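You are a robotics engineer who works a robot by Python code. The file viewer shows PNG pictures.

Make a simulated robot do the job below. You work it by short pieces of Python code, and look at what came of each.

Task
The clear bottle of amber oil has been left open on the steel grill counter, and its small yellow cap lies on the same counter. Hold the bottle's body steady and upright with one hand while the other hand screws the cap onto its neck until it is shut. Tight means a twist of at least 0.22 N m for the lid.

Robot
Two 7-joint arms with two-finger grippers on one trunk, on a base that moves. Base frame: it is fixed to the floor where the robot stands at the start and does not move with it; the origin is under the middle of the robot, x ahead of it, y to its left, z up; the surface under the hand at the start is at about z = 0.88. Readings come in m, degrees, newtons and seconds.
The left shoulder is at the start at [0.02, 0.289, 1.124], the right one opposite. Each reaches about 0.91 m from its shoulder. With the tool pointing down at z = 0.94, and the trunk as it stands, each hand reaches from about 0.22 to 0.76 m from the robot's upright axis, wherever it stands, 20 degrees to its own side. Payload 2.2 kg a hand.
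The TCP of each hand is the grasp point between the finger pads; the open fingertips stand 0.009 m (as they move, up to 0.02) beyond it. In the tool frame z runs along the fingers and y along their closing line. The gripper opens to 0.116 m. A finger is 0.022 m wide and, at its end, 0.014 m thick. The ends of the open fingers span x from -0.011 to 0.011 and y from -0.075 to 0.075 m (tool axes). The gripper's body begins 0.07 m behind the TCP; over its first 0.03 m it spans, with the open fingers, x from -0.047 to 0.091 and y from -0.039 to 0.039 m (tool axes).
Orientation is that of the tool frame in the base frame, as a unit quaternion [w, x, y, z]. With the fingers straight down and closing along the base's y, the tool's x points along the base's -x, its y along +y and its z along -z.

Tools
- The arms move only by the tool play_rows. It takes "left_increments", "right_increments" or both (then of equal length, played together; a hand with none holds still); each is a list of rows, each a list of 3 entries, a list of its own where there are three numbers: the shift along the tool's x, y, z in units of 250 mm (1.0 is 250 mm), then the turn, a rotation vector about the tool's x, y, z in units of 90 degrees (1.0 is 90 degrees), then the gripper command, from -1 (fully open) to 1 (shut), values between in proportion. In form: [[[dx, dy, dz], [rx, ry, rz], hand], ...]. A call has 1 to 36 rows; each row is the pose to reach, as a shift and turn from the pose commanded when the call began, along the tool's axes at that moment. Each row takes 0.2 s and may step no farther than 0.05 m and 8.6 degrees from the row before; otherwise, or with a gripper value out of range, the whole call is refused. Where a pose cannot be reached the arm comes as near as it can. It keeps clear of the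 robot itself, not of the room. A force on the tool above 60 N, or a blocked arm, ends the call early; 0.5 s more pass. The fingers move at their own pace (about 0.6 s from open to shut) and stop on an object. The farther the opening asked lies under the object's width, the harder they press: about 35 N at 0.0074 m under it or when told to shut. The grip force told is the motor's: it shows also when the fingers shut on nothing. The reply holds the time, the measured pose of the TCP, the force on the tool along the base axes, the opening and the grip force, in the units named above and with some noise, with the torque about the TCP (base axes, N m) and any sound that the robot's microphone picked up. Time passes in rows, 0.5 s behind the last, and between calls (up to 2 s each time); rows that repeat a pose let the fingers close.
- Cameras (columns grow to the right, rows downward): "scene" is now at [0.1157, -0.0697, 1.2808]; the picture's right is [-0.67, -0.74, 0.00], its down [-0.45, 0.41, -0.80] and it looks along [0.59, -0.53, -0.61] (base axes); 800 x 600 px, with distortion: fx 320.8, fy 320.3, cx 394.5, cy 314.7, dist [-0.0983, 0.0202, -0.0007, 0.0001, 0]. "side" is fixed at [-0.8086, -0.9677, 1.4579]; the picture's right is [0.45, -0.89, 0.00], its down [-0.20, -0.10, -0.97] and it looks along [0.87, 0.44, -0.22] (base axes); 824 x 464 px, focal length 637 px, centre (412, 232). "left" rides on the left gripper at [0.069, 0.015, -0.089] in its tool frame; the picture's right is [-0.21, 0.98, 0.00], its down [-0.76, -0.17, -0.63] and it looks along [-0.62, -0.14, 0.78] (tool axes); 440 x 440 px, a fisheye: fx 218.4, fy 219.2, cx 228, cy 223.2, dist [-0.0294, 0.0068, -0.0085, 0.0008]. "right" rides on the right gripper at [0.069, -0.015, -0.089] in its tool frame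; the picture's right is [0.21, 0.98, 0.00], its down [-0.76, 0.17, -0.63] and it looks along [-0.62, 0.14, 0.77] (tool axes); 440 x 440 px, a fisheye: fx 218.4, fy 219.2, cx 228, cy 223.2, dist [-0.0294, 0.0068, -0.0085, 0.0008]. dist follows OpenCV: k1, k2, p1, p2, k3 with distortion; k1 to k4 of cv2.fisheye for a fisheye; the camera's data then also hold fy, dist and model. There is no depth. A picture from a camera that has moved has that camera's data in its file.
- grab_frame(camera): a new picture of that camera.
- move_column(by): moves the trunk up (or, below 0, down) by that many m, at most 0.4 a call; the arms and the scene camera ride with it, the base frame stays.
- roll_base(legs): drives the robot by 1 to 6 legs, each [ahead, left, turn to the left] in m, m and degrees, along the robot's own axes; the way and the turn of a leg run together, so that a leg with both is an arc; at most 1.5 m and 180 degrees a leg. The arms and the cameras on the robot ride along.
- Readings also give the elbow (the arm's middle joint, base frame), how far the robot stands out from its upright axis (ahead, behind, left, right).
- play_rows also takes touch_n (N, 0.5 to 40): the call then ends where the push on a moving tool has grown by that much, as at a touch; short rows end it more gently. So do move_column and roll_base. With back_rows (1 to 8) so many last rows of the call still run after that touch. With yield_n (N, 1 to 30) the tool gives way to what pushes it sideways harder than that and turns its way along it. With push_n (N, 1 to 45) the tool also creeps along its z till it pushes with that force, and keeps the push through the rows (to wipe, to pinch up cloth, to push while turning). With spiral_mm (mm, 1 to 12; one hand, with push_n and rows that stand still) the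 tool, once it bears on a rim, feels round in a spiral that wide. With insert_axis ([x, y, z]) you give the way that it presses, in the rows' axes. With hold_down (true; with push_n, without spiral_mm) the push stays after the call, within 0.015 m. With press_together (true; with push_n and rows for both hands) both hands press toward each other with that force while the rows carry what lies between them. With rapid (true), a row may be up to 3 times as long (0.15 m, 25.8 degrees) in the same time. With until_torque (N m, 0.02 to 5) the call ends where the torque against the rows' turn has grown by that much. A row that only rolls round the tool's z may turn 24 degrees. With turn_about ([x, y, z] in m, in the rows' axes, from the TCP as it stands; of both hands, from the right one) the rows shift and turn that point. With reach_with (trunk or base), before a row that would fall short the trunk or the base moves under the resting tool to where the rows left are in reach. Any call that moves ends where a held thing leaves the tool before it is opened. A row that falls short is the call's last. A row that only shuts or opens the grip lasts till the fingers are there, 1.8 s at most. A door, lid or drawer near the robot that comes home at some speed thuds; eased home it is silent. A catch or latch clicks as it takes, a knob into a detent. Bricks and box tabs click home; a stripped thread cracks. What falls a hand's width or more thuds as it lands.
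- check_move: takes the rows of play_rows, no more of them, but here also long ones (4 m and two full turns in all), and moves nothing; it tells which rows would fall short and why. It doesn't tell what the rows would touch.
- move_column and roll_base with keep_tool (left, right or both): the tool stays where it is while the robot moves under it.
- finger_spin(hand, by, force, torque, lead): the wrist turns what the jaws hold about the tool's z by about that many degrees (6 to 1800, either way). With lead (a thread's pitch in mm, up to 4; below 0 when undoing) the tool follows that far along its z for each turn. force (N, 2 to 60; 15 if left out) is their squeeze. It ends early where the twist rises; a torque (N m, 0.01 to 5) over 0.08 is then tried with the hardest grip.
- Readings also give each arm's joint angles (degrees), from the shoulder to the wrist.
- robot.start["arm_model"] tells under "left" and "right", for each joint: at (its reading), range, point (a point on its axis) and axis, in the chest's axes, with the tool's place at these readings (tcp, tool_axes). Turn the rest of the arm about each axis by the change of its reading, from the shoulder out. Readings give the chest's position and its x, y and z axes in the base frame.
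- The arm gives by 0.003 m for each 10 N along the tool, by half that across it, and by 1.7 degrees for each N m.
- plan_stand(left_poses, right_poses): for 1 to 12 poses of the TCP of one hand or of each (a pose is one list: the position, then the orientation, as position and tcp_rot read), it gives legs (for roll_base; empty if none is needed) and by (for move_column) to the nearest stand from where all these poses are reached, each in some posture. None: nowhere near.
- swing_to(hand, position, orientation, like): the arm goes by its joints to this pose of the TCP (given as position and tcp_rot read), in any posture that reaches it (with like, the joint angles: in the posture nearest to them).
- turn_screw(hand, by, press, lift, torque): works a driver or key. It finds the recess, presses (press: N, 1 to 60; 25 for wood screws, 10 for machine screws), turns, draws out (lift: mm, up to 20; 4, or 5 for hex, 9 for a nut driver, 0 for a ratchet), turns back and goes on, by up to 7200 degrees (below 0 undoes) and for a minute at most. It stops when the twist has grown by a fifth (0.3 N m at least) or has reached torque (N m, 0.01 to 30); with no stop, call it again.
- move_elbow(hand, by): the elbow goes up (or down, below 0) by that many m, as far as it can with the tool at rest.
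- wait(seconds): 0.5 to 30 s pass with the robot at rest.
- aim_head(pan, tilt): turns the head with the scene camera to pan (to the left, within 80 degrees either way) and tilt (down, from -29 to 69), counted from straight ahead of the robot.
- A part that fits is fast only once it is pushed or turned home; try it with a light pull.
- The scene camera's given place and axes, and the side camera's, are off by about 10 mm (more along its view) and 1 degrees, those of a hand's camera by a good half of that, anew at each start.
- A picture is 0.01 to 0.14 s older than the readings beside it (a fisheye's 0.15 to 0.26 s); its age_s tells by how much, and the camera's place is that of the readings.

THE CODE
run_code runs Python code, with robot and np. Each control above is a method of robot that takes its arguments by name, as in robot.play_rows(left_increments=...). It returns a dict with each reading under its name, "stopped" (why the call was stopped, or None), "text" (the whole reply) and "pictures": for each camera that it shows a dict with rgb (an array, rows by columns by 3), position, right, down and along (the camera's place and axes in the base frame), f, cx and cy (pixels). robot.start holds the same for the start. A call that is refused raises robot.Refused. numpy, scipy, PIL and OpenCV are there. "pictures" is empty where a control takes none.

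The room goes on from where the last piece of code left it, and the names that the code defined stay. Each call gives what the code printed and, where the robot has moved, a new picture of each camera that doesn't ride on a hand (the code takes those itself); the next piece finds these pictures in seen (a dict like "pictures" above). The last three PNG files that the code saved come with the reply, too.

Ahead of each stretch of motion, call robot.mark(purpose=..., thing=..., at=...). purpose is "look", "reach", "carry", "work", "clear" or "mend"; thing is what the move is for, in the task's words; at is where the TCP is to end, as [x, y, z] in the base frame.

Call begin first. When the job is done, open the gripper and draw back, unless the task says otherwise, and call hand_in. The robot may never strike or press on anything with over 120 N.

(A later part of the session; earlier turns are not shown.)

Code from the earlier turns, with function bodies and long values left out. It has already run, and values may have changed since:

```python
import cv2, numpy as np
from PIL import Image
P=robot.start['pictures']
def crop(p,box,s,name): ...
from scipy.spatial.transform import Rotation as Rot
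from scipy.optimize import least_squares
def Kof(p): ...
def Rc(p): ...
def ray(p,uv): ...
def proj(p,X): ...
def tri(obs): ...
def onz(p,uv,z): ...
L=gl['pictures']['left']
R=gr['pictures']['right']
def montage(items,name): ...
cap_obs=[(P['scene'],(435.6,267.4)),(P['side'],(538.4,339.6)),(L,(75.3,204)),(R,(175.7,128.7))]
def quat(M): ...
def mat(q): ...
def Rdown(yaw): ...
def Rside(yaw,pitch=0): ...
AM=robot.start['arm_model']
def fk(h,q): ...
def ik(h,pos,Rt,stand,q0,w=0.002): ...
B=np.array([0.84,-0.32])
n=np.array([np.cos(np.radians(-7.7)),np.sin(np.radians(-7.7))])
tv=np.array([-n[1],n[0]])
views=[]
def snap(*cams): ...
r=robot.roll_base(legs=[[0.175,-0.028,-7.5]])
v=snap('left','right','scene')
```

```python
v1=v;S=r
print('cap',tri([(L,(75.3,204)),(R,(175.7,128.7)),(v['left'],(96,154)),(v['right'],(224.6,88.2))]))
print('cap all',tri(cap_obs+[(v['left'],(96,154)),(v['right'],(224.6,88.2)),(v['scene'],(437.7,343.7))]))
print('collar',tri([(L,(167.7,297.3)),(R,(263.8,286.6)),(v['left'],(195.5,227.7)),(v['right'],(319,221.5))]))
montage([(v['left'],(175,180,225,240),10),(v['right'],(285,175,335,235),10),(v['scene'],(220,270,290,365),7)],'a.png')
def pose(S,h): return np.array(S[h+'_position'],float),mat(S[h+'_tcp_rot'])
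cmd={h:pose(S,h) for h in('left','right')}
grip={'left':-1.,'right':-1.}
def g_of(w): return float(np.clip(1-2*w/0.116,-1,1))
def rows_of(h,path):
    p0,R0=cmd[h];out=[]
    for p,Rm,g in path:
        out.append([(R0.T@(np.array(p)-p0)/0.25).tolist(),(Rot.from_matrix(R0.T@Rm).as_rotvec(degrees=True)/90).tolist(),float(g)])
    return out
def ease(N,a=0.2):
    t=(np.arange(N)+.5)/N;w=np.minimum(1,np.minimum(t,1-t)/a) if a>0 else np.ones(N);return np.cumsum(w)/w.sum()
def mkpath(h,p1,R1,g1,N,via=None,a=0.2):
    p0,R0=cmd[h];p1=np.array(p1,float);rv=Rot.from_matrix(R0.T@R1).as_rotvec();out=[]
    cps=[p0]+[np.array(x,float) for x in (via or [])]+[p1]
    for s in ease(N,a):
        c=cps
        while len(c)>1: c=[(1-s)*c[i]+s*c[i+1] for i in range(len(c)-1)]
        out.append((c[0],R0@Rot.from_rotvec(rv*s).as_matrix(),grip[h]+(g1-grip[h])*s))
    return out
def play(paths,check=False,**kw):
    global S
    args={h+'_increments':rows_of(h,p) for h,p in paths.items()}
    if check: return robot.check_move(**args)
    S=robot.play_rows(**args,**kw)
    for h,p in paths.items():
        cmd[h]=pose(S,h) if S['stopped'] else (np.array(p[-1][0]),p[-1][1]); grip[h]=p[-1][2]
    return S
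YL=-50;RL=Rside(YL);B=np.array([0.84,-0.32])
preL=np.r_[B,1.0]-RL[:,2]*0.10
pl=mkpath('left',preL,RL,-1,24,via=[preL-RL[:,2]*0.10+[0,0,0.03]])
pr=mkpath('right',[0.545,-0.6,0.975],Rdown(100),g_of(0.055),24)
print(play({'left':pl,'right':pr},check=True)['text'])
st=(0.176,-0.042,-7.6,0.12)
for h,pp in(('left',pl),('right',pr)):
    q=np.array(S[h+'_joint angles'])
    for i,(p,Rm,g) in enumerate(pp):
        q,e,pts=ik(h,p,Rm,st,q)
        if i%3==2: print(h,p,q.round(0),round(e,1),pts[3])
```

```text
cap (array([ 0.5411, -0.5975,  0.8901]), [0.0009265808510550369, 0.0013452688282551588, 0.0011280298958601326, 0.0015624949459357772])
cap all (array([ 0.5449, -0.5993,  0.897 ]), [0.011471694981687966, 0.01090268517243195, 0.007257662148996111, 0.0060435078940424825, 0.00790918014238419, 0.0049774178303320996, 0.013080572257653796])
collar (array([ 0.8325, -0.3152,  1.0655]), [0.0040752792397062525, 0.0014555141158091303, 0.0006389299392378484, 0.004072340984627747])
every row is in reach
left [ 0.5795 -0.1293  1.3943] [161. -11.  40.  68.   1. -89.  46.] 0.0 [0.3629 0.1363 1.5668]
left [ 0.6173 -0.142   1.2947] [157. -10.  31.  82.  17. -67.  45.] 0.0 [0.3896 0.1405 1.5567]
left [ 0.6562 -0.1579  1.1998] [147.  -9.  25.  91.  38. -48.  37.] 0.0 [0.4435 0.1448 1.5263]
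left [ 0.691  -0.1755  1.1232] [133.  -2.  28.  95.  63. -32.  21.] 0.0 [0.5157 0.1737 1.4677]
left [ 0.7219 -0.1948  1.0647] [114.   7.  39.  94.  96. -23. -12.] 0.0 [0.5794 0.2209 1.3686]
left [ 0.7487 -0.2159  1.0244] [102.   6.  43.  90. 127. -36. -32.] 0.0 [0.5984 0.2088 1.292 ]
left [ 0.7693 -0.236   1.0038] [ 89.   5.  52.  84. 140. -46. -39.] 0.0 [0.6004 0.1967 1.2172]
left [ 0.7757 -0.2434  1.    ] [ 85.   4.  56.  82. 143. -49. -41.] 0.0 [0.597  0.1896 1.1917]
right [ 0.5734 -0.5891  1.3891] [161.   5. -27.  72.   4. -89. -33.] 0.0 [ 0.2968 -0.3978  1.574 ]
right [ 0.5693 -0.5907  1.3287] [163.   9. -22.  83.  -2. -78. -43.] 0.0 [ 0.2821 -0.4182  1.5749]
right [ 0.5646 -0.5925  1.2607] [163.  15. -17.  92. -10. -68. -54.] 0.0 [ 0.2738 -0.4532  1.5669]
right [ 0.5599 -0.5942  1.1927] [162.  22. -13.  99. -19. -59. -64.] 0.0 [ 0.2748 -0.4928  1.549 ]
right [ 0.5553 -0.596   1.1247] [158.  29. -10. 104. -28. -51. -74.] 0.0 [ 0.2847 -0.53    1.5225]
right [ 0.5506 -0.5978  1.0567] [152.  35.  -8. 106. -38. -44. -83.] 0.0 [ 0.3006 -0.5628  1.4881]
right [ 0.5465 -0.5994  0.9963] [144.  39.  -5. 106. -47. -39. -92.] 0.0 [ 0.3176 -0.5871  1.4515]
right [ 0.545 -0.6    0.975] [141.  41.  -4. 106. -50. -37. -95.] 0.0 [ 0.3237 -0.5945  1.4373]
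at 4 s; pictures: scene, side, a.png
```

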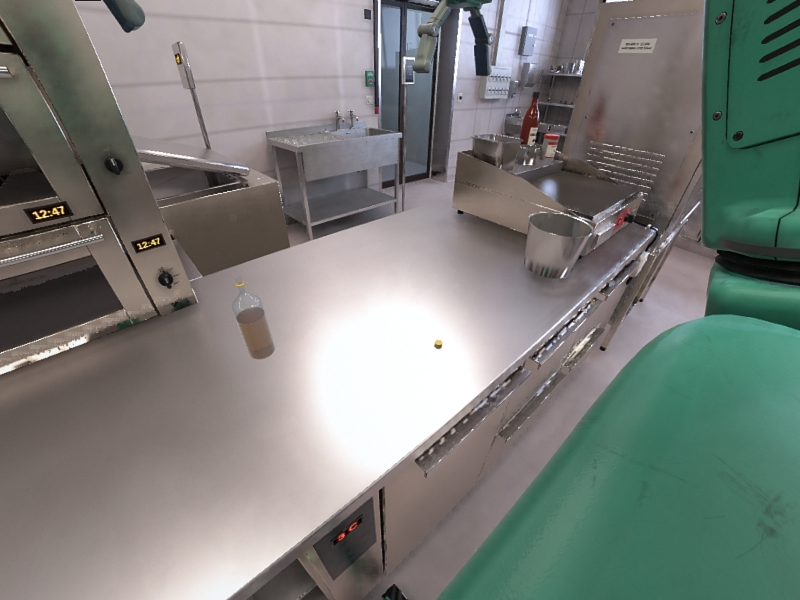

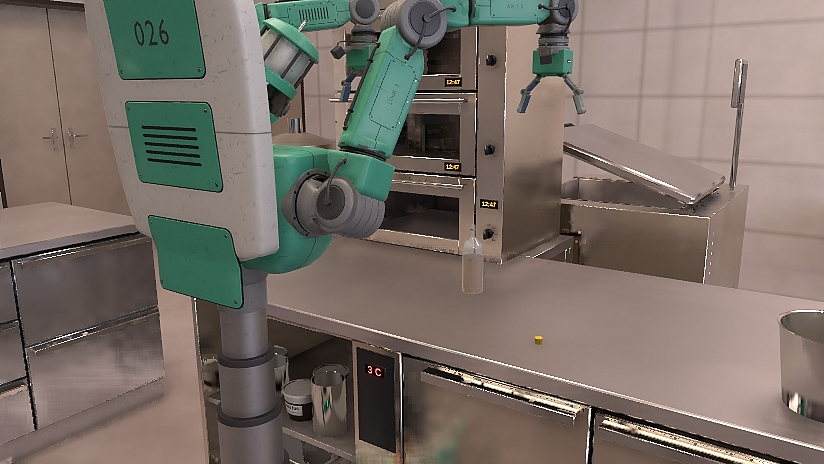

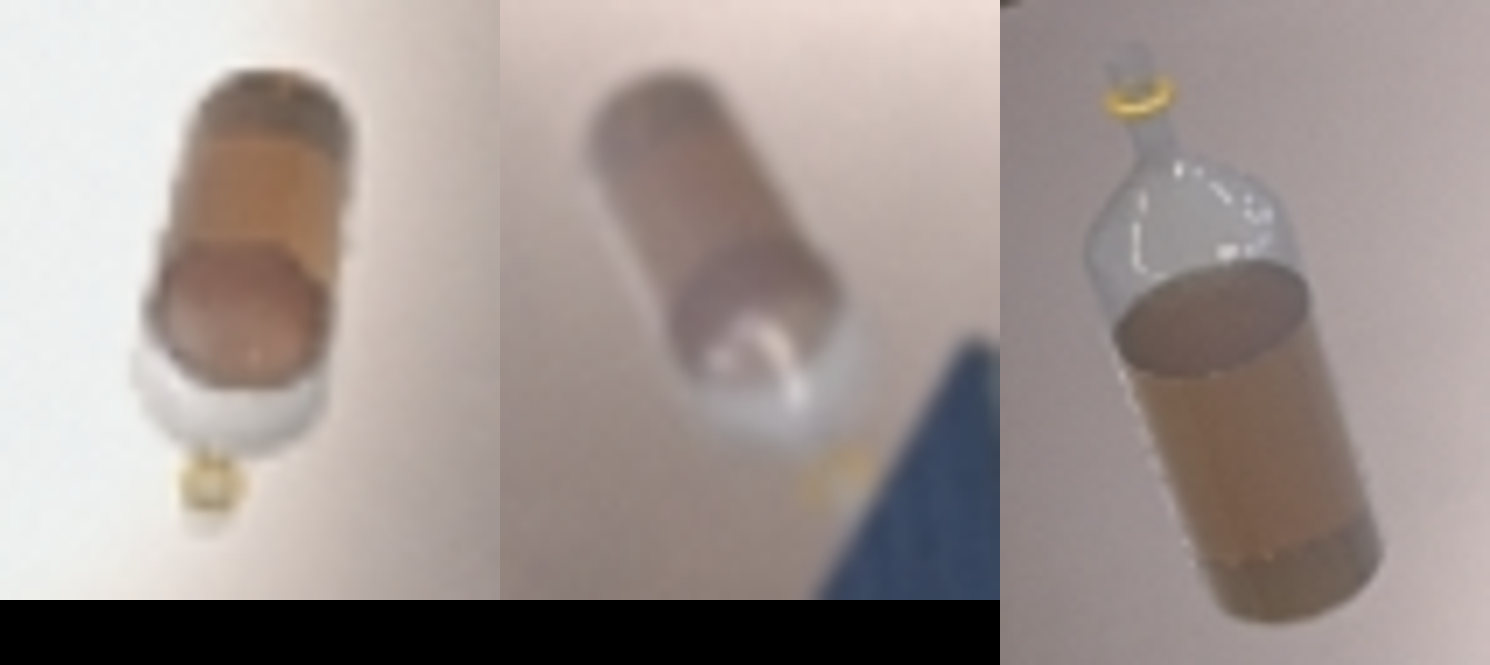

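```python
B=np.array([0.833,-0.315])
preL=np.r_[B,0.99]-RL[:,2]*0.085
pl=mkpath('left',preL,RL,-1,24,via=[preL-RL[:,2]*0.11+[0,0,0.03]])
pr=mkpath('right',[0.541,-0.5975,0.96],Rdown(110),g_of(0.05),24)
robot.mark(purpose='reach',thing='yellow cap (right hand) and body of the bottle (left hand)',at=[0.541,-0.5975,0.96])
play({'left':pl,'right':pr});print(S['text'])
v2=v=snap('left','right','scene','side');S2=S
montage([(v['left'],(0,0,440,440),2),(v['right'],(0,0,440,440),2)],'a.png')
```

```text
clock: 10.0
left_position: [0.7791, -0.2469, 0.9917]
left_tcp_rot: [0.297, 0.642, -0.298, 0.64]
left_wrist_force: [0.0, -0.5, -0.3]
left_torque: [0.01, 0.04, -0.01]
left_grip_width: 0.1145
left_gripper_force: 0.1
left_joint angles: [36.5, 1.3, 127.0, 78.8, -14.7, 14.2, 43.3]
left_elbow: [0.4602, 0.1973, 0.9602]
right_position: [0.5398, -0.595, 0.9612]
right_tcp_rot: [-0.001, 0.819, -0.574, -0.003]
right_wrist_force: [0.5, -0.3, -0.2]
right_torque: [-0.03, 0.03, 0.02]
right_grip_width: 0.05
right_gripper_force: 0.1
right_joint angles: [139.6, 34.6, -8.6, 107.2, -40.2, -30.7, -111.9]
right_elbow: [0.3451, -0.5674, 1.449]
left joints allow a turn about the tool's z of: [340.0, -190.0]
right joints allow a turn about the tool's z of: [360.0, -80.0]
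trunk travel left (down, up): [-0.388, 0.102]
robot x, y, heading: [0.176, -0.0419, -7.6]
stands out: [0.683, 0.295, 0.357, 0.585]
chest position: [0.1784, -0.0439, 1.2441]
chest axes: [[0.9915, -0.1297, -0.0038], [0.1297, 0.9915, 0.0029], [0.0034, -0.0034, 1.0]]
head pan, tilt: [-42.3, 37.1]
at 10 s; pictures: scene, side, a.png
```

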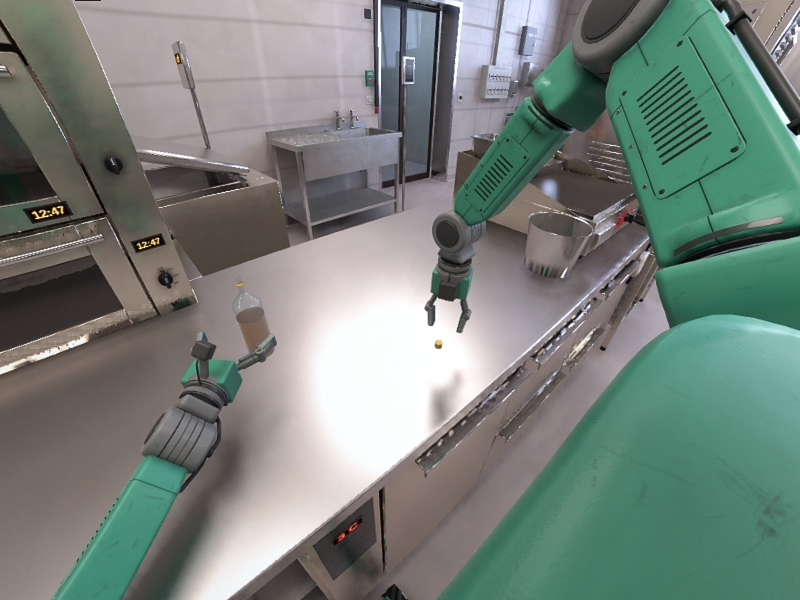

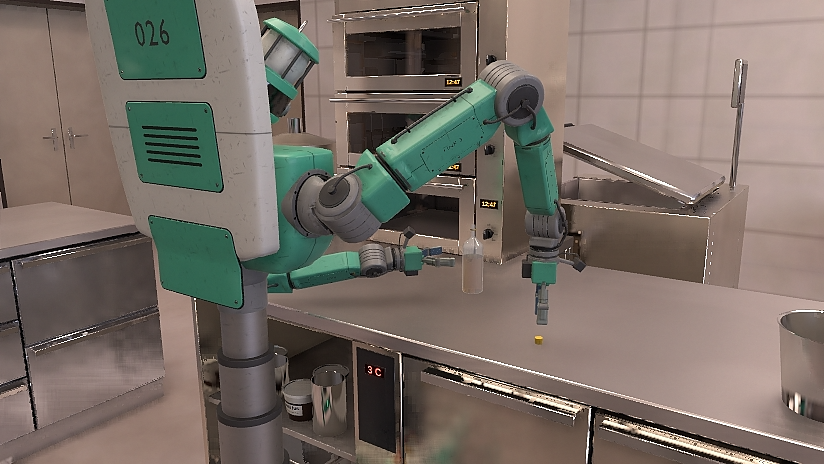

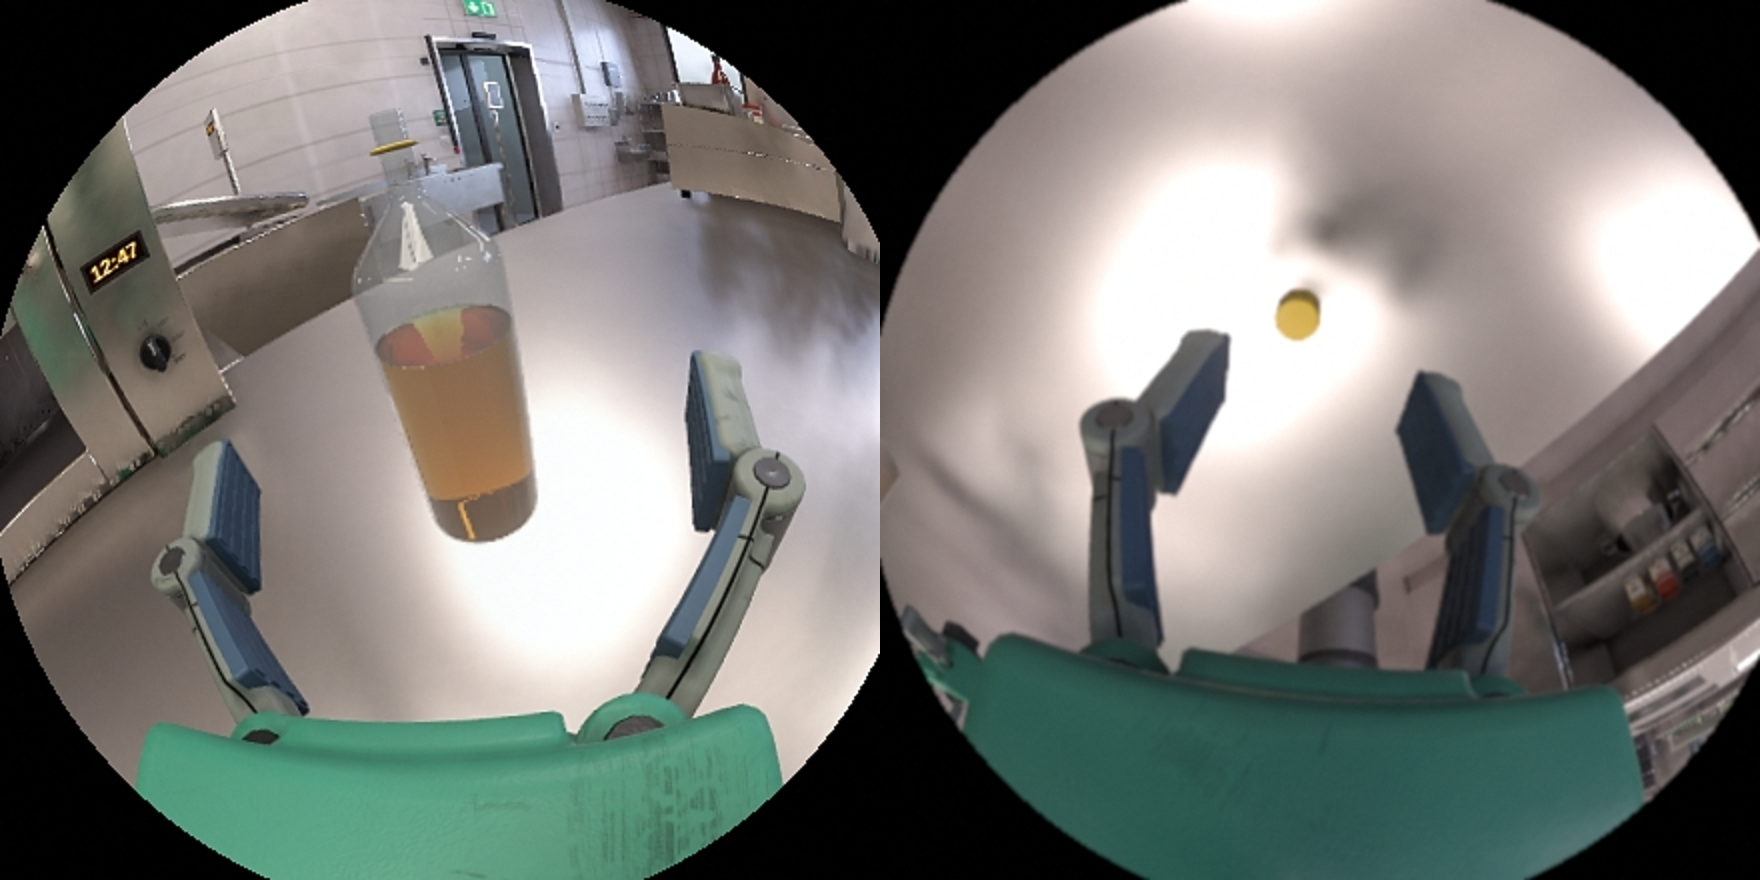

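```python
def avgsnap(c,n=5):
    ps=[robot.grab_frame(camera=c)['pictures'][c] for _ in range(n)]
    p=dict(ps[0])
    for k in('rgb','position','right','down','along'): p[k]=np.mean([np.asarray(q[k],float) for q in ps],0)
    return p
from PIL import ImageDraw
def zoom(p,box,s,pts=(),lines=(),step=10,gain=None):
    a=np.asarray(p['rgb'],float)[box[1]:box[3],box[0]:box[2]]
    if gain: lo,hi=np.percentile(a,gain);a=(a-lo)/(hi-lo)*255
    im=Image.fromarray(np.clip(a,0,255).astype(np.uint8));im=im.resize((im.width*s,im.height*s),Image.BICUBIC);d=ImageDraw.Draw(im)
    T=lambda u,v:((u-box[0]+.5)*s,(v-box[1]+.5)*s)
    for u in range(-(-box[0]//step)*step,box[2],step): x,_=T(u,0);d.line([x,0,x,8],fill='red');d.text((x+2,8),str(u),fill='red')
    for w in range(-(-box[1]//step)*step,box[3],step): _,y=T(0,w);d.line([0,y,8,y],fill='red');d.text((10,y-5),str(w),fill='red')
    for u,w in pts: x,y=T(u,w);d.line([x-5,y,x+5,y],fill='red');d.line([x,y-5,x,y+5],fill='red')
    for l in lines: d.line([T(*q) for q in l],fill=(255,0,255))
    return im
def save(ims,name):
    o=Image.new('RGB',(sum(i.width for i in ims),max(i.height for i in ims)));x=0
    for i in ims:o.paste(i,(x,0));x+=i.width
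    o.save(name)
L2=avgsnap('left');R2=avgsnap('right')
save([zoom(R2,(90,130,340,280),7)],'a.png')
save([zoom(L2,(160,40,280,280),5),zoom(L2,(170,45,230,105),12)],'b.png')
save([zoom(L2,(70,205,150,305),8),zoom(L2,(330,170,410,270),8)],'c.png')
print(L2['position'],R2['position'])
```

```text
[ 0.7095 -0.19    1.0625] [ 0.5768 -0.6555  1.0494]
at 10 s; pictures: a.png, b.png, c.png
```

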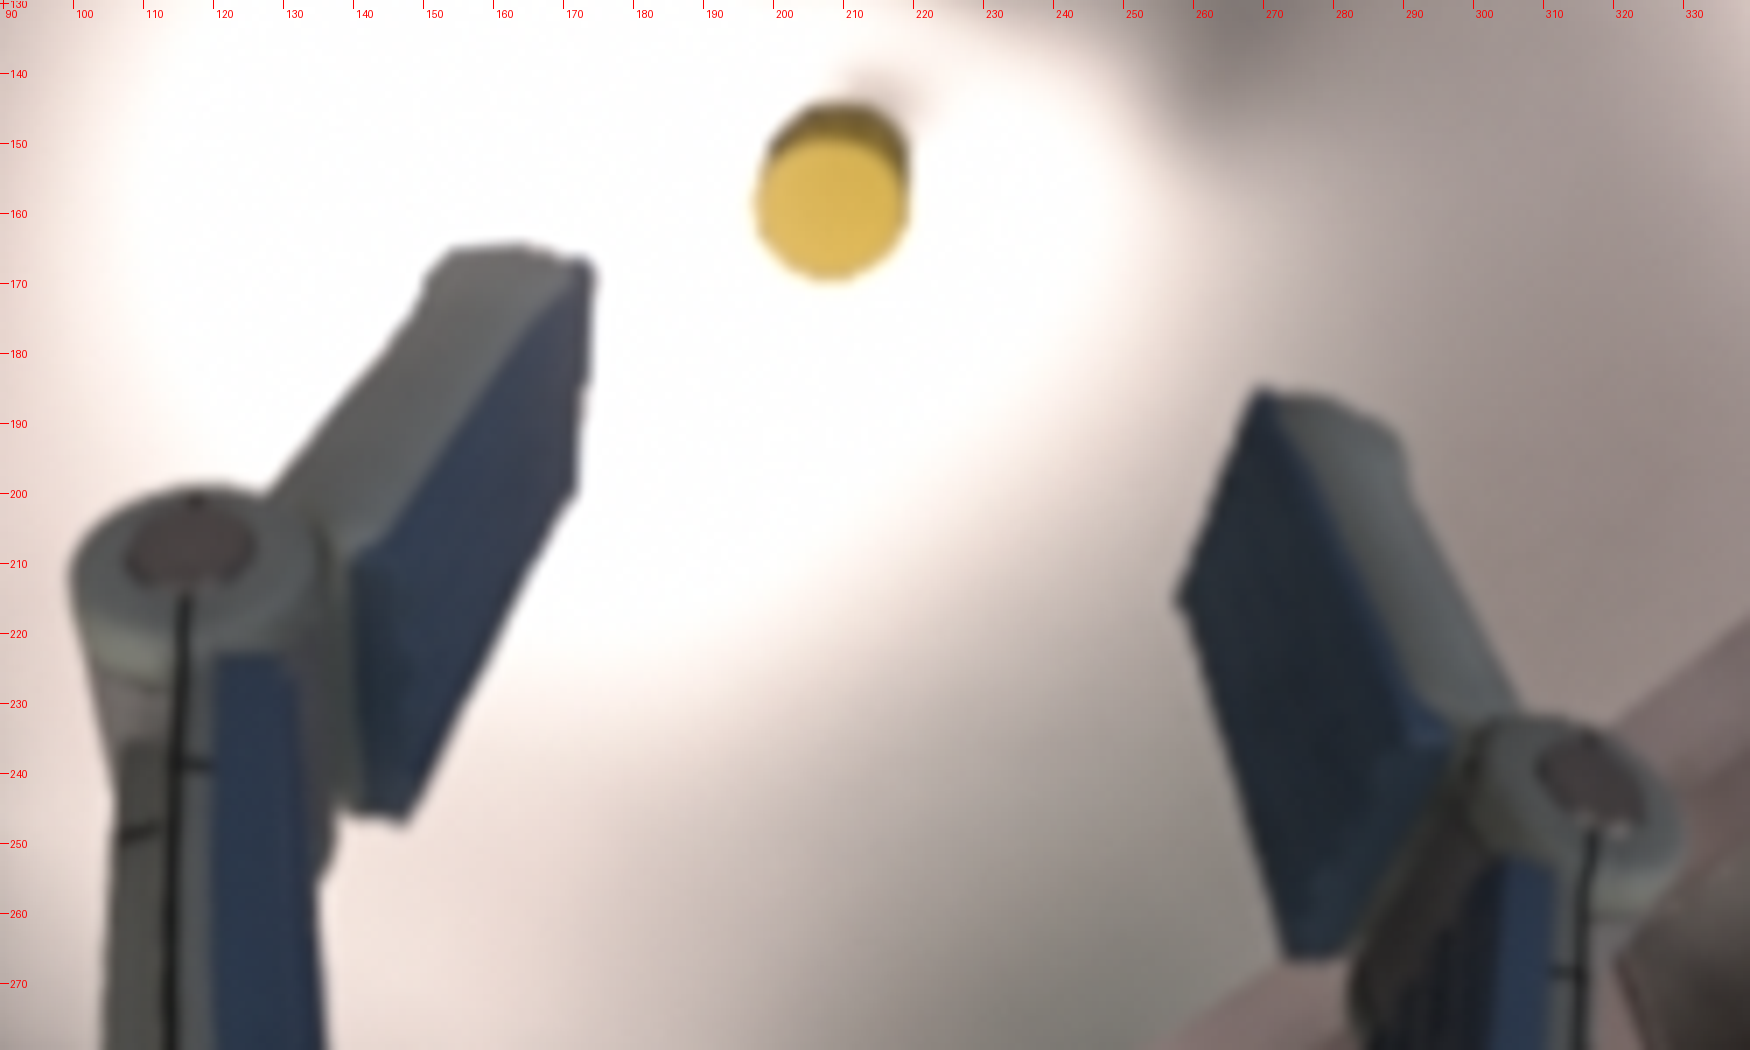

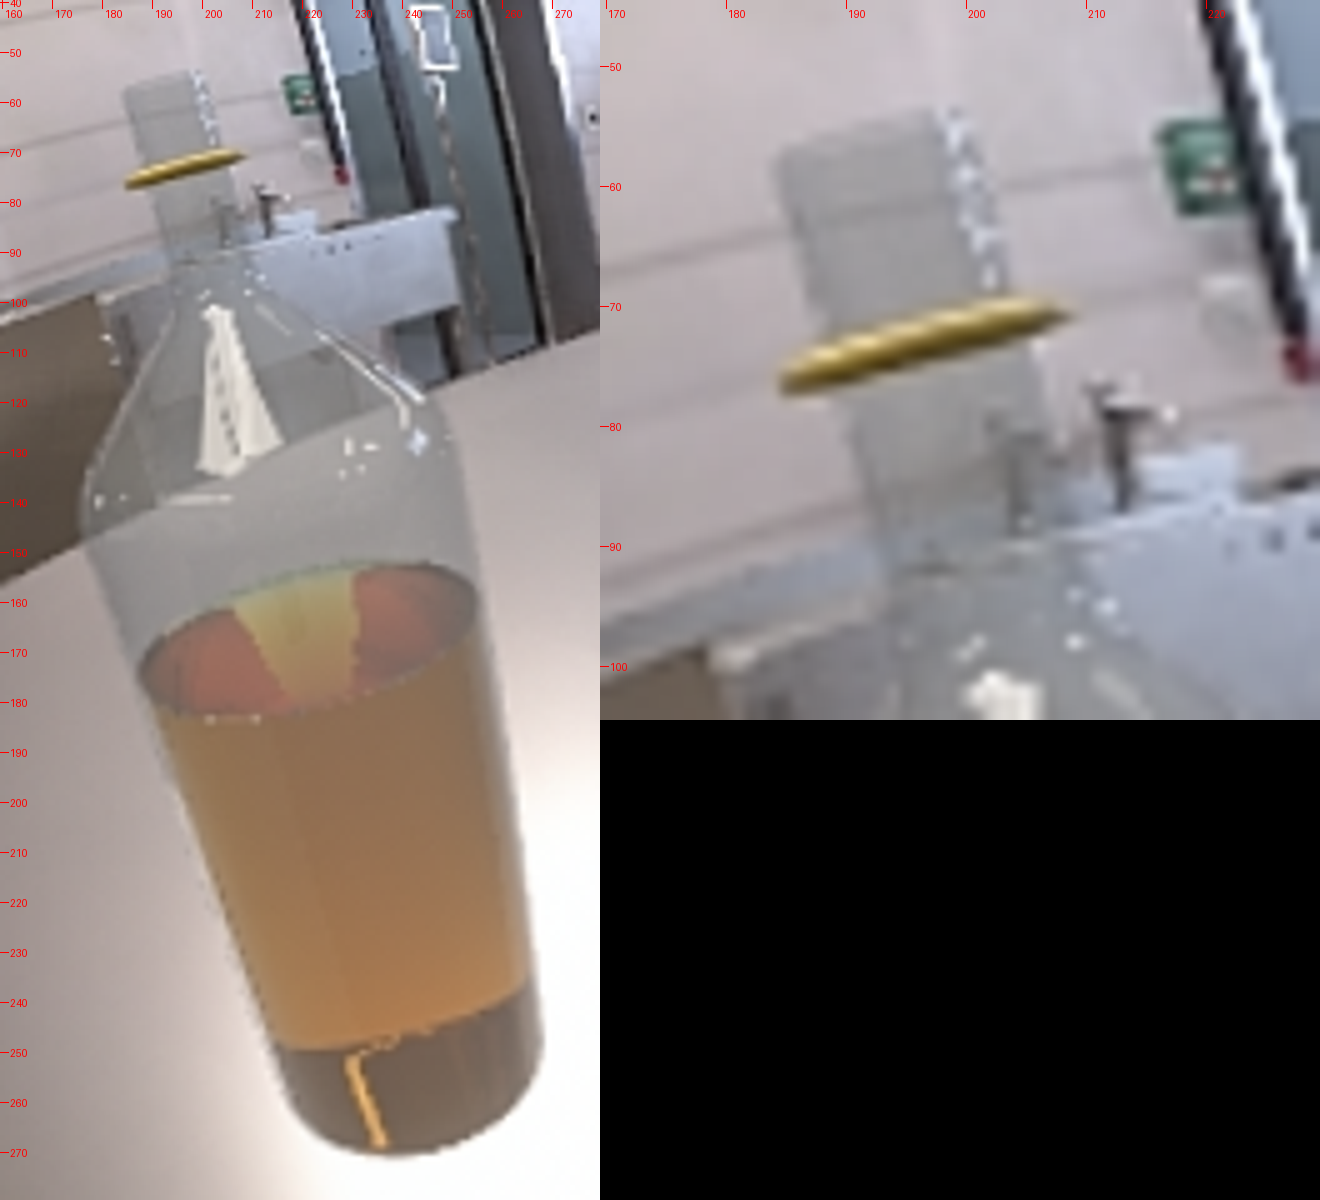

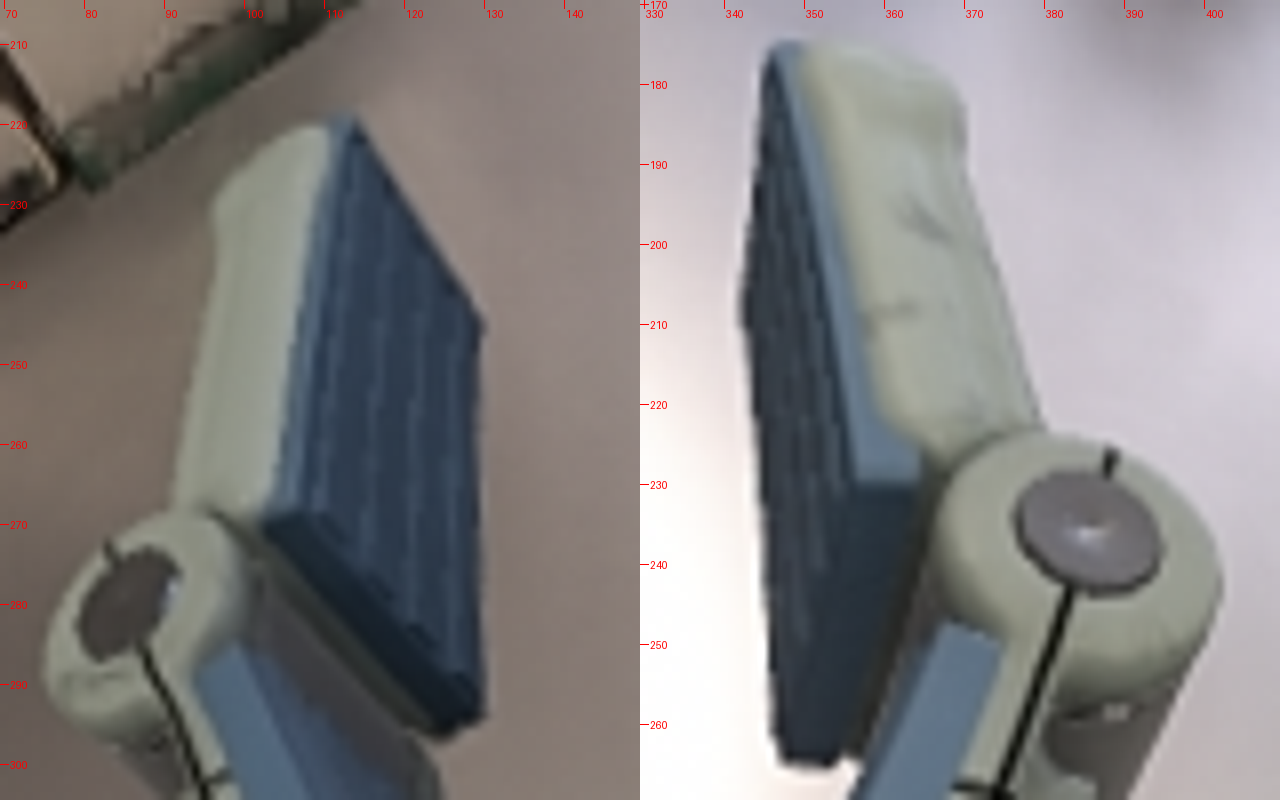

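```python
def corr(p,d):
    M=Rc(p);q=dict(p);q['position']=np.array(p['position'])+M@d[:3]
    M2=M@cv2.Rodrigues(np.array(d[3:],float))[0];q['right'],q['down'],q['along']=M2.T;return q
def toolcam(p,S_,h):
    t,Rm=pose(S_,h);q=dict(p);q['position']=Rm.T@(np.array(p['position'])-t)
    q['right'],q['down'],q['along']=(Rm.T@Rc(p)).T;return q
def meancam(cs):
    p=dict(cs[0])
    for k in('position','right','down','along'): p[k]=np.mean([q[k] for q in cs],0)
    return p
TC={}
for h,p2 in(('left',L2),('right',R2)):
    cs=[toolcam(P[h],robot.start,h),toolcam(v1[h],r,h),toolcam(p2,S2,h)]
    print([c['position'] for c in cs]);TC[h]=meancam(cs)
fing=[('left',0.1145,'zo',{-1:[(113.5,218.5),(130,244.5),(110,268.5),(130,294),(85.7,279.8)],1:[(345.5,175),(342,208),(356.5,229.5),(347,264.5),(385.5,236)]}),
      ('right',0.05,'z50',{-1:[(174,166.5),(171.8,200),None,(147,247.5),(116.7,207.5)],1:[(269,184.7),(257.3,215.5),None,(273,266.5),(316.8,241)]}),
      ('right',0.1145,'zo',{-1:[(104,166),(106.7,197.5),None,(100.7,249.5),(63.7,218)],1:[(333,209),(315.5,234.7),None,(315,282.5),(358.5,266.7)]})]
obs=[('left',L,'capm',(75.3,204),.7),('right',R,'capm',(175.7,128.7),.7),('left',v1['left'],'capm',(96,154),.7),('right',v1['right'],'capm',(224.6,88.2),.7),
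 ('scene',P['scene'],'capm',(435.6,267.4),.7),('scene',v1['scene'],'capm',(437.7,343.7),.7),('side',P['side'],'capm',(538.4,339.6),.5),
 ('right',R2,'capt',(208.1,159.3),.7),('right',R2,'capb',(209.3,153.7),.7),('side',P['side'],'capt',(538.4,337.0),.3),('side',P['side'],'capb',(538.3,342.6),.3),
 ('left',L,'col',(167.7,297.3),.7),('right',R,'col',(263.8,286.6),.7),('left',v1['left'],'col',(195.7,227.8),.7),('right',v1['right'],'col',(318.5,222.3),1),
 ('scene',P['scene'],'col',(258.2,190.8),.7),('scene',v1['scene'],'col',(239.5,283.2),.7),('side',P['side'],'col',(472.6,229),.5),('left',L2,'col',(196.5,73.2),.7),
 ('side',P['side'],'bot',(472.1,290.3),.7),('scene',v1['scene'],'bot',(261.6,350.5),1),('left',L2,'bot',(241.0,249.5),2.5)]
par={'cap':([0.541,-0.5975],None),'tab':([0.88],0.005),'caph':([0.015],0.003),'col':([0.833,-0.315,1.065],None),
 'a':([0.0105],0.0007),'dw':([0.],0.001),'zo':([0.009],0.0007),'z50':([0.019],0.002),'len':([0.04],0.02),'hinge':([0.011,0.014,-0.045],0.02)}
for c,s in(('left',.55),('right',.55),('scene',1),('side',1)): par[c]=([0.]*6,np.array([.006,.006,.009,.011,.011,.011])*s)
def solve(extra=None):
    keys=list(par);x0=np.concatenate([par[k][0] for k in keys])
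    def un(x):
        d={};i=0
        for k in keys: n_=len(par[k][0]);d[k]=x[i:i+n_];i+=n_
        return d
    def f(x):
        d=un(x);res=[]
        pt={'capm':np.r_[d['cap'],d['tab']+d['caph']/2],'capt':np.r_[d['cap'],d['tab']+d['caph']],'capb':np.r_[d['cap'],d['tab']],'col':d['col'],'bot':np.r_[d['col'][:2],d['tab']]}
        for c,p,k,uv,s in obs: res+=list((proj(corr(p,d[c]),pt[k] if k in pt else d[k])[0]-uv)/s)
        for h,w,zk,ft in fing:
            cam=corr(TC[h],d[h]);a=d['a'][0];z=d[zk][0];l=d['len'][0];y=w/2+d['dw'][0];hg=d['hinge']
            for sg,uvs in ft.items():
                pp=proj(cam,[[a,sg*y,z],[-a,sg*y,z],[a,sg*y,z-l],[-a,sg*y,z-l],[hg[0],sg*(y+hg[1]),z+hg[2]]])
                for q,uv in zip(pp,uvs):
                    if uv: res+=list((q-uv)/1.0)
        if extra: res+=list(extra(d))
        for k in keys:
            if par[k][1] is not None: res+=list((d[k]-par[k][0])/par[k][1])
        return np.array(res)
    s=least_squares(f,x0,x_scale=0.001);sd=np.sqrt(np.diag(np.linalg.inv(s.jac.T@s.jac)))
    return un(s.x),un(sd),s.fun
D,SD,res=solve()
for k in D: print(k,D[k],SD[k])
print(res.round(1))
```

```text
[array([ 0.0714,  0.0137, -0.088 ]), array([ 0.0685,  0.0148, -0.0893]), array([ 0.0705,  0.0164, -0.0886])]
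[array([ 0.0678, -0.0158, -0.088 ]), array([ 0.0703, -0.0155, -0.0887]), array([ 0.069 , -0.014 , -0.0886])]
cap [ 0.5493 -0.5926] [0.0005 0.0006]
tab [0.8862] [0.0012]
caph [0.0134] [0.0009]
col [ 0.8396 -0.3128  1.0695] [0.0012 0.0011 0.0007]
a [0.0121] [0.0002]
dw [0.0047] [0.0004]
zo [0.0096] [0.0006]
z50 [0.0198] [0.0007]
len [0.0356] [0.0004]
hinge [ 0.0016  0.0185 -0.0331] [0.001  0.0009 0.0011]
left [ 0.0012 -0.0067  0.0012 -0.0233  0.0039  0.0028] [0.0004 0.0006 0.001  0.0025 0.0023 0.0022]
right [ 0.0053  0.0016  0.0021 -0.0147 -0.0043 -0.0009] [0.0004 0.0006 0.0011 0.0024 0.0028 0.0021]
scene [-0.0007  0.0074 -0.006  -0.0121 -0.0025 -0.0111] [0.0045 0.0042 0.0026 0.0057 0.0059 0.0036]
side [-0.0025 -0.0023  0.0046  0.0025 -0.0063  0.006 ] [0.0053 0.0052 0.0064 0.0029 0.0032 0.0057]
[  0.    0.1  -0.7  -0.6  -0.3  -0.4   1.4  -0.9  -0.2  -0.1  -0.1   0.1
  -0.1   0.3  -0.3   0.4   0.1  -1.1   0.1   0.1  -0.2  -0.4  -0.2  -2.
  -0.6  -0.6   0.4  -0.3   0.3   0.2   0.2  -0.4  -0.3   0.3   0.5  -0.2
  -0.6  -0.4  -0.2   0.7   0.6   0.6   0.3  -2.    8.    2.5   9.    3.6
 -10.3  -1.7  -6.   -0.8   4.1  -3.  -11.1   6.7 -10.8   8.5   8.3  -3.4
   7.   -2.1   2.9  -3.8  -2.8   0.2  -3.3   1.9   6.6  -4.1   1.6   5.1
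   5.4   1.5   4.6   2.7  -3.6  -5.1  -6.4   3.5   7.4   1.7   8.    6.1
 -11.6  -3.5  -6.8  -2.5  -6.5  -1.7  -5.8   2.   10.2  -1.    2.5  -2.2
   1.2  -0.5   2.3   4.7   0.9   0.4  -0.2  -0.5   0.2   0.6   0.4  -2.
   0.2  -3.8   0.6   0.5   1.6   0.5   0.4  -2.4  -0.7  -0.1  -0.1   1.2
  -0.7  -1.1  -0.2  -1.   -0.4  -0.4   0.5   0.2  -0.6   0.5]
at 10 s; pictures: none, as the robot has not moved
```

```python
for h in TC: TC[h]['position']=np.array([0.069,0.015 if h=='left' else -0.015,-0.0888])
def symtri(cam,a,b):
    s=least_squares(lambda x:np.r_[proj(cam,[x[0],-x[1],x[2]])[0]-a,proj(cam,x)[0]-b],[0,0.04,0],x_scale=.001);return s.x,s.fun.round(1)
for h,w,zk,ft in fing:
    print(h,w)
    for a,b in zip(ft[-1],ft[1]):
        if a: print('  ',*symtri(TC[h],a,b))
fs=fing;fing=[]
D,SD,res=solve()
for k in ('cap','tab','caph','col','left','right','scene','side'): print(k,D[k],SD[k])
print(res.round(1));fing=fs
SI=avgsnap('side');SC=avgsnap('scene')
t,Rm=pose(S2,'right');tl,Rl=pose(S2,'left')
save([zoom(SI,(510,270,580,360),9,pts=proj(corr(SI,D['side']),[t,t+Rm[:,2]*.02])),zoom(SC,(410,280,490,360),9,pts=proj(corr(SC,D['scene']),[t+Rm@[x,y,.02] for x in(-.011,.011) for y in(-.025,.025)]))],'a.png')
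```

```text
left 0.1145
   [ 0.016   0.0632 -0.0006] [-0.  -0.1  0.   0.1]
   [-0.0049  0.0632 -0.0003] [-0.1 -0.4  0.1  0.3]
   [ 0.0105  0.0536 -0.0333] [-0.1 -0.7  0.1  0.6]
   [-0.006   0.0509 -0.0366] [-0.  -0.3  0.1  0.3]
   [ 0.0159  0.06   -0.0443] [-0.  -0.2  0.   0.1]
right 0.05
   [-0.0234  0.047   0.0981] [-0.   0.1  0.  -0.1]
   [-0.0602  0.0455  0.095 ] [-0.   0.2  0.  -0.2]
   [-0.0598  0.052   0.0256] [ 0.  -0.2 -0.   0.2]
   [-0.0186  0.0704  0.018 ] [ 0.  -0.2 -0.   0.2]
right 0.1145
   [-0.0144  0.1036  0.0634] [-0.   0.2  0.1 -0.2]
   [-0.0629  0.1161  0.084 ] [-0.1  0.5  0.1 -0.6]
   [-0.0522  0.0843  0.007 ] [-0.1  0.4  0.  -0.5]
   [-0.0185  0.1028 -0.0026] [-0.2  0.7  0.1 -0.8]
cap [ 0.5479 -0.591 ] [0.0012 0.0011]
tab [0.8819] [0.002]
caph [0.0134] [0.0009]
col [ 0.8383 -0.3101  1.0653] [0.0017 0.0014 0.0019]
left [ 0.0012  0.0002  0.0047 -0.0021  0.0057  0.0002] [0.0015 0.0021 0.0029 0.0043 0.0036 0.0038]
right [ 0.0048  0.0031  0.0036 -0.0042  0.0011  0.002 ] [0.0018 0.0022 0.0025 0.0043 0.0045 0.0039]
scene [-0.0007  0.0098 -0.0066 -0.0154 -0.0029 -0.013 ] [0.0046 0.0043 0.0031 0.0058 0.006  0.0038]
side [-0.0024 -0.0009  0.002   0.001  -0.0081  0.0066] [0.0054 0.0053 0.0071 0.003  0.0033 0.006 ]
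[-0.1  0.2 -0.8  0.1  0.4  0.1  0.7  0.4 -0.1 -0.  -0.1  0.  -0.1  0.3
  0.1  0.6  0.2 -0.5  0.1  0.1 -0.2 -0.4 -0.6 -0.4 -0.1 -0.3  0.8  0.3
  0.   0.2  0.1 -0.5 -0.3  0.5  0.3 -0.2 -0.1  0.1 -0.2  0.5  0.6  0.5
  0.3 -0.6  0.4 -0.5  0.   0.   0.   0.   0.   0.   0.   0.   0.3  0.1
  1.  -0.3  0.9  0.   1.4  0.9  0.7 -0.7  0.2  0.3 -0.1  1.6 -0.7 -1.4
 -0.3 -1.2 -0.4 -0.1  0.2  0.1 -0.7  0.6]
at 10 s; pictures: a.png
```

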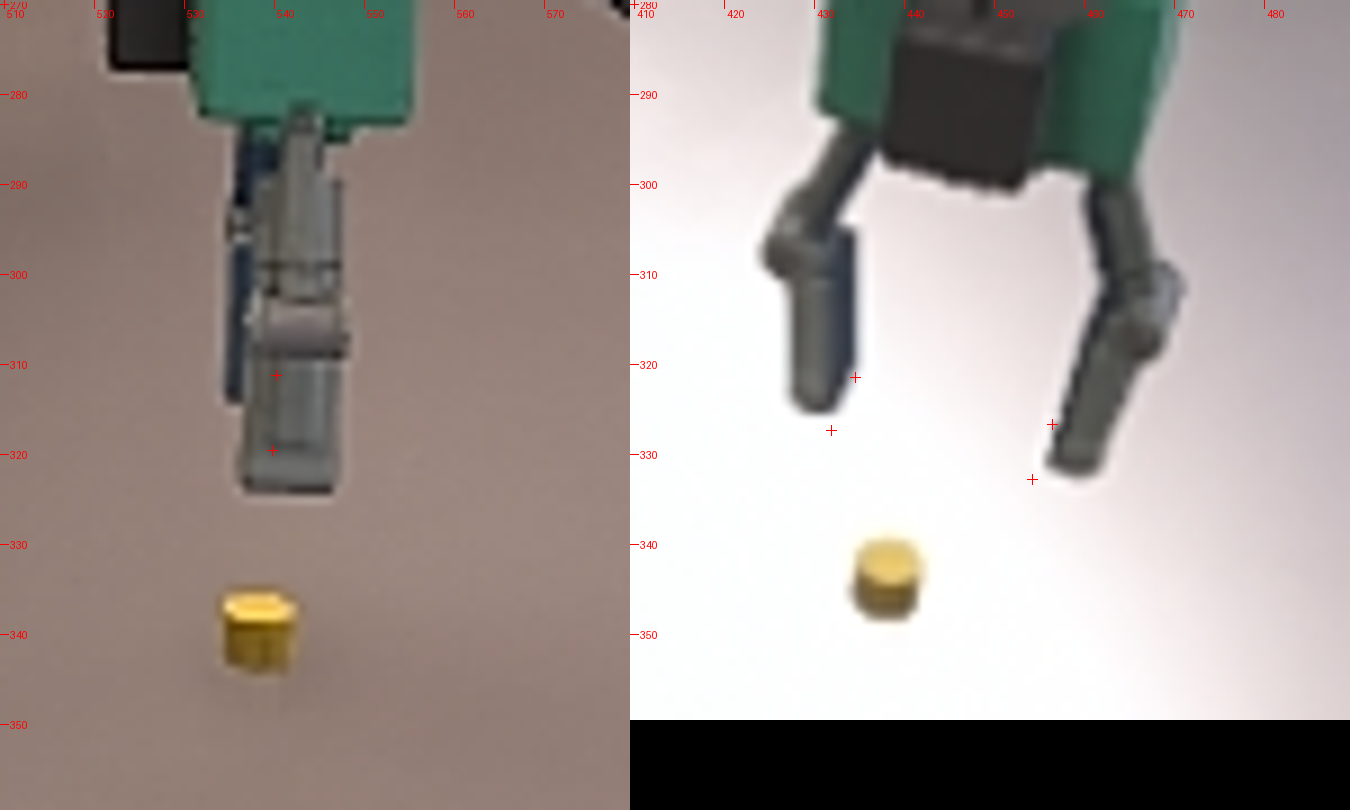

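```python
for i in range(3):
    g=robot.grab_frame(camera='right');print(g['pictures']['right']['position'],g['pictures']['right']['along'],[k for k in g])
fing=[]
for k in('zo','z50','dw'): par.pop(k,None)
par['dw']=([0.],1);par['Fzo']=([0.060,0.006,0.2],np.array([.004,.004,.3]));par['Fz50']=([0.026,0.019,0.0],np.array([.002,.002,.1]))
FS=list(fs);TIP=[]
def fpts(d,zk,sg):
    y,z,an=d['F'+zk];a=d['a'][0];l=d['len'][0];hg=d['hinge'];e=np.array([np.sin(an),np.cos(an)]);o=np.array([np.cos(an),-np.sin(an)])
    t=np.array([y,z]);rt=t-l*e;hh=t+hg[1]*o+hg[2]*e
    return np.array([[a,sg*t[0],t[1]],[-a,sg*t[0],t[1]],[a,sg*rt[0],rt[1]],[-a,sg*rt[0],rt[1]],[hg[0],sg*hh[0],hh[1]]])
pr2=pose(S2,'right')
TIP=[('scene',SC,pr2,'z50',-1,0,(434.7,320.6),1.),('scene',SC,pr2,'z50',-1,1,(432.5,325.2),1.),('scene',SC,pr2,'z50',1,1,(455.6,331.4),1.),('side',SI,pr2,'z50',-1,1,(534.6,314.3),.7)]
def extra(d):
    res=[]
    for h,w,zk,ft in FS:
        cam=corr(TC[h],d[h])
        for sg,uvs in ft.items():
            for q,uv in zip(proj(cam,fpts(d,zk,sg)),uvs):
                if uv: res+=list((q-uv)/1.0)
    for c,p,(t,Rm),zk,sg,i,uv,s in TIP: res+=list((proj(corr(p,d[c]),t+Rm@fpts(d,zk,sg)[i])[0]-uv)/s)
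    return res
D,SD,res=solve(extra)
for k in D: print(k,D[k],SD[k])
print(res.round(1))
```

```text
[ 0.5768 -0.6555  1.0494] [-0.3403  0.5378 -0.7713] ['stopped', 'text', 'taken', 'pictures']
[ 0.5768 -0.6555  1.0494] [-0.3403  0.5378 -0.7713] ['stopped', 'text', 'taken', 'pictures']
[ 0.5768 -0.6555  1.0494] [-0.3403  0.5378 -0.7713] ['stopped', 'text', 'taken', 'pictures']
cap [ 0.5473 -0.5899] [0.0004 0.0005]
tab [0.8824] [0.0012]
caph [0.0134] [0.0009]
col [ 0.8379 -0.3091  1.0656] [0.0011 0.0011 0.0011]
a [0.0106] [0.0002]
len [0.041] [0.0007]
hinge [ 0.0121  0.0113 -0.0451] [0.0012 0.0009 0.0015]
left [-0.0001 -0.0013  0.0055 -0.0046  0.0077  0.0019] [0.0004 0.0009 0.0018 0.0026 0.0023 0.0022]
right [ 0.0044  0.0053  0.0035 -0.0004  0.0037 -0.0008] [0.0004 0.0008 0.0018 0.0025 0.0026 0.0021]
scene [-0.0018  0.0108 -0.0069 -0.0146 -0.0027 -0.012 ] [0.0044 0.0041 0.0023 0.0056 0.0059 0.0033]
side [-0.0024 -0.0011  0.0032  0.0012 -0.0086  0.0074] [0.0053 0.0052 0.0066 0.0029 0.0032 0.0056]
dw [0.] [1.]
Fzo [0.0656 0.0077 0.3478] [0.0009 0.0011 0.0076]
Fz50 [ 0.0266  0.0174 -0.0824] [0.0004 0.001  0.0104]
[-0.5  0.4 -0.2 -0.3 -0.1 -0.1  1.3  0.5  0.2 -0.3  0.4 -0.1 -0.2  0.3
 -0.   0.3  0.1 -0.7  0.1  0.1 -0.3 -0.4 -0.1 -0.1 -0.3 -0.1  1.2  0.2
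 -0.1  0.4 -0.  -0.5 -0.2  0.5  0.3 -0.2  0.1  0.1 -0.2  0.5  0.7  0.5
  0.5 -0.1  0.5  0.4 -0.  -0.3 -2.2 -0.8  1.   0.2  0.6  0.1  0.4  0.7
  0.5  0.1 -0.4 -0.2 -0.2  0.2 -0.2 -0.3  0.9  0.8 -0.1 -0.8  0.6 -0.1
 -0.  -0.1 -0.1  0.6  0.7 -1.   0.3  0.3  0.3  0.5 -0.4  0.  -0.1  0.8
 -0.7  0.5 -0.4  0.5 -1.8 -0.5  0.7 -0.1 -0.7 -0.3  0.2 -0.8 -0.4 -0.4
 -0.8  0.7 -0.   0.2  0.5  0.2  0.5 -0.5  0.1  0.   0.1 -0.1 -0.  -0.
 -0.4  1.1 -0.8  1.3  0.3  1.3  1.6  0.7 -0.1  0.6 -0.1 -0.3  1.8 -0.8
 -1.3 -0.2 -1.1 -0.4 -0.2  0.4  0.1 -0.8  0.7  0.   1.4  0.4  0.5  0.3
 -0.8 -0.8]
at 10 s; pictures: none, as the robot has not moved
```

```python
def campose(p,h):
    Rm=Rc(p)@Rc(TC[h]).T;return np.array(p['position'])-Rm@TC[h]['position'],Rm
for h,p in(('left',L2),('right',R2)):
    t,Rm=campose(p,h);print(h,t,cmd[h][0],Rot.from_matrix(Rm@cmd[h][1].T).as_rotvec(degrees=True))
    cmd[h]=(t,Rm)
c=corr(L2,D['left'])
def lat(c,uv,X):
    o,d=ray(c,uv);h=d[:2]/np.linalg.norm(d[:2]);e=np.array(X[:2])-o[:2]
    return float(h[1]*e[0]-h[0]*e[1]),float(o[2]+d[2]*(e@h)/np.linalg.norm(d[:2]))
for uv in[(175.5,141),(250.5,127),(186,174),(257,160),(214,250),(268.2,247),(184.2,76.5),(208.7,70.8),(184.1,57.7),(199.7,53.8)]: print(uv,np.array(lat(c,uv,D['col'])))
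B=D['col'][:2].copy();CAP=D['cap'].copy()
pl=mkpath('left',np.r_[B,0.99]+RL[:,2]*0.001,RL,g_of(0.095),8,a=0.3)
pl=[(p,Rm,-1 if i<5 else g) for i,(p,Rm,g) in enumerate(pl)]
pr=mkpath('right',np.r_[CAP,0.9055],Rdown(110),g_of(0.034),8,via=[np.r_[CAP,0.94]],a=0.3)
robot.mark(purpose='reach',thing='yellow cap (right hand) and body of the bottle (left hand)',at=[*map(float,CAP),0.9055])
play({'left':pl,'right':pr});print(S['text'])
L3=avgsnap('left');R3=avgsnap('right');SI3=avgsnap('side');SC3=avgsnap('scene');S3=S
for h,p in(('left',L3),('right',R3)):
    t,Rm=campose(p,h);print(h,t,cmd[h][0],Rot.from_matrix(Rm@cmd[h][1].T).as_rotvec(degrees=True))
montage([(L3,(0,0,440,440),2),(R3,(110,110,330,330),4)],'a.png')
save([zoom(SI3,(510,300,570,360),12),zoom(SC3,(410,305,470,365),12)],'b.png')
```

```text
left [ 0.7782 -0.2479  0.9933] [ 0.7784 -0.2499  0.99  ] [0.1735 0.0538 0.1868]
right [ 0.539  -0.5953  0.961 ] [ 0.541  -0.5975  0.96  ] [ 0.3165  0.0854 -0.0405]
(175.5, 141) [0.0294 1.0187]
(250.5, 127) [-0.0301  1.0145]
(186, 174) [0.03   0.9889]
(257, 160) [-0.0306  0.9853]
(214, 250) [0.0298 0.8972]
(268.2, 247) [-0.0293  0.8807]
(184.2, 76.5) [0.0093 1.0657]
(208.7, 70.8) [-0.009   1.0652]
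(184.1, 57.7) [0.0057 1.0806]
(199.7, 53.8) [-0.0059  1.0805]
clock: 12.9
left_position: [0.8408, -0.3087, 0.9889]
left_tcp_rot: [0.301, 0.639, -0.3, 0.642]
left_wrist_force: [-0.1, 0.5, 0.0]
left_torque: [0.02, -0.04, 0.0]
left_grip_width: 0.093
left_gripper_force: 0.1
left_joint angles: [45.6, -13.1, 133.5, 49.4, -18.1, 0.6, 42.2]
left_elbow: [0.481, 0.1065, 1.0137]
right_position: [0.5475, -0.5903, 0.9077]
right_tcp_rot: [0.0, 0.819, -0.573, 0.001]
right_wrist_force: [0.4, 0.5, 0.2]
right_torque: [0.01, 0.05, 0.02]
right_grip_width: 0.0323
right_gripper_force: 0.1
right_joint angles: [129.8, 33.6, -6.0, 104.0, -40.9, -24.8, -109.9]
right_elbow: [0.3794, -0.5647, 1.4144]
left joints allow a turn about the tool's z of: [360.0, -310.0]
right joints allow a turn about the tool's z of: [360.0, -80.0]
trunk travel left (down, up): [-0.388, 0.102]
robot x, y, heading: [0.176, -0.0419, -7.6]
stands out: [0.748, 0.294, 0.353, 0.578]
chest position: [0.1801, -0.045, 1.2431]
chest axes: [[0.9915, -0.1297, -0.0044], [0.1297, 0.9915, 0.0035], [0.0039, -0.0041, 1.0]]
head pan, tilt: [-42.3, 37.1]
left [ 0.8391 -0.3096  0.9889] [ 0.8386 -0.3099  0.99  ] [-0.0758 -0.1742 -0.0464]
right [ 0.547  -0.5905  0.9056] [ 0.5473 -0.5899  0.9055] [-0.0047  0.053  -0.1149]
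at 13 s; pictures: scene, side, a.png, b.png
```

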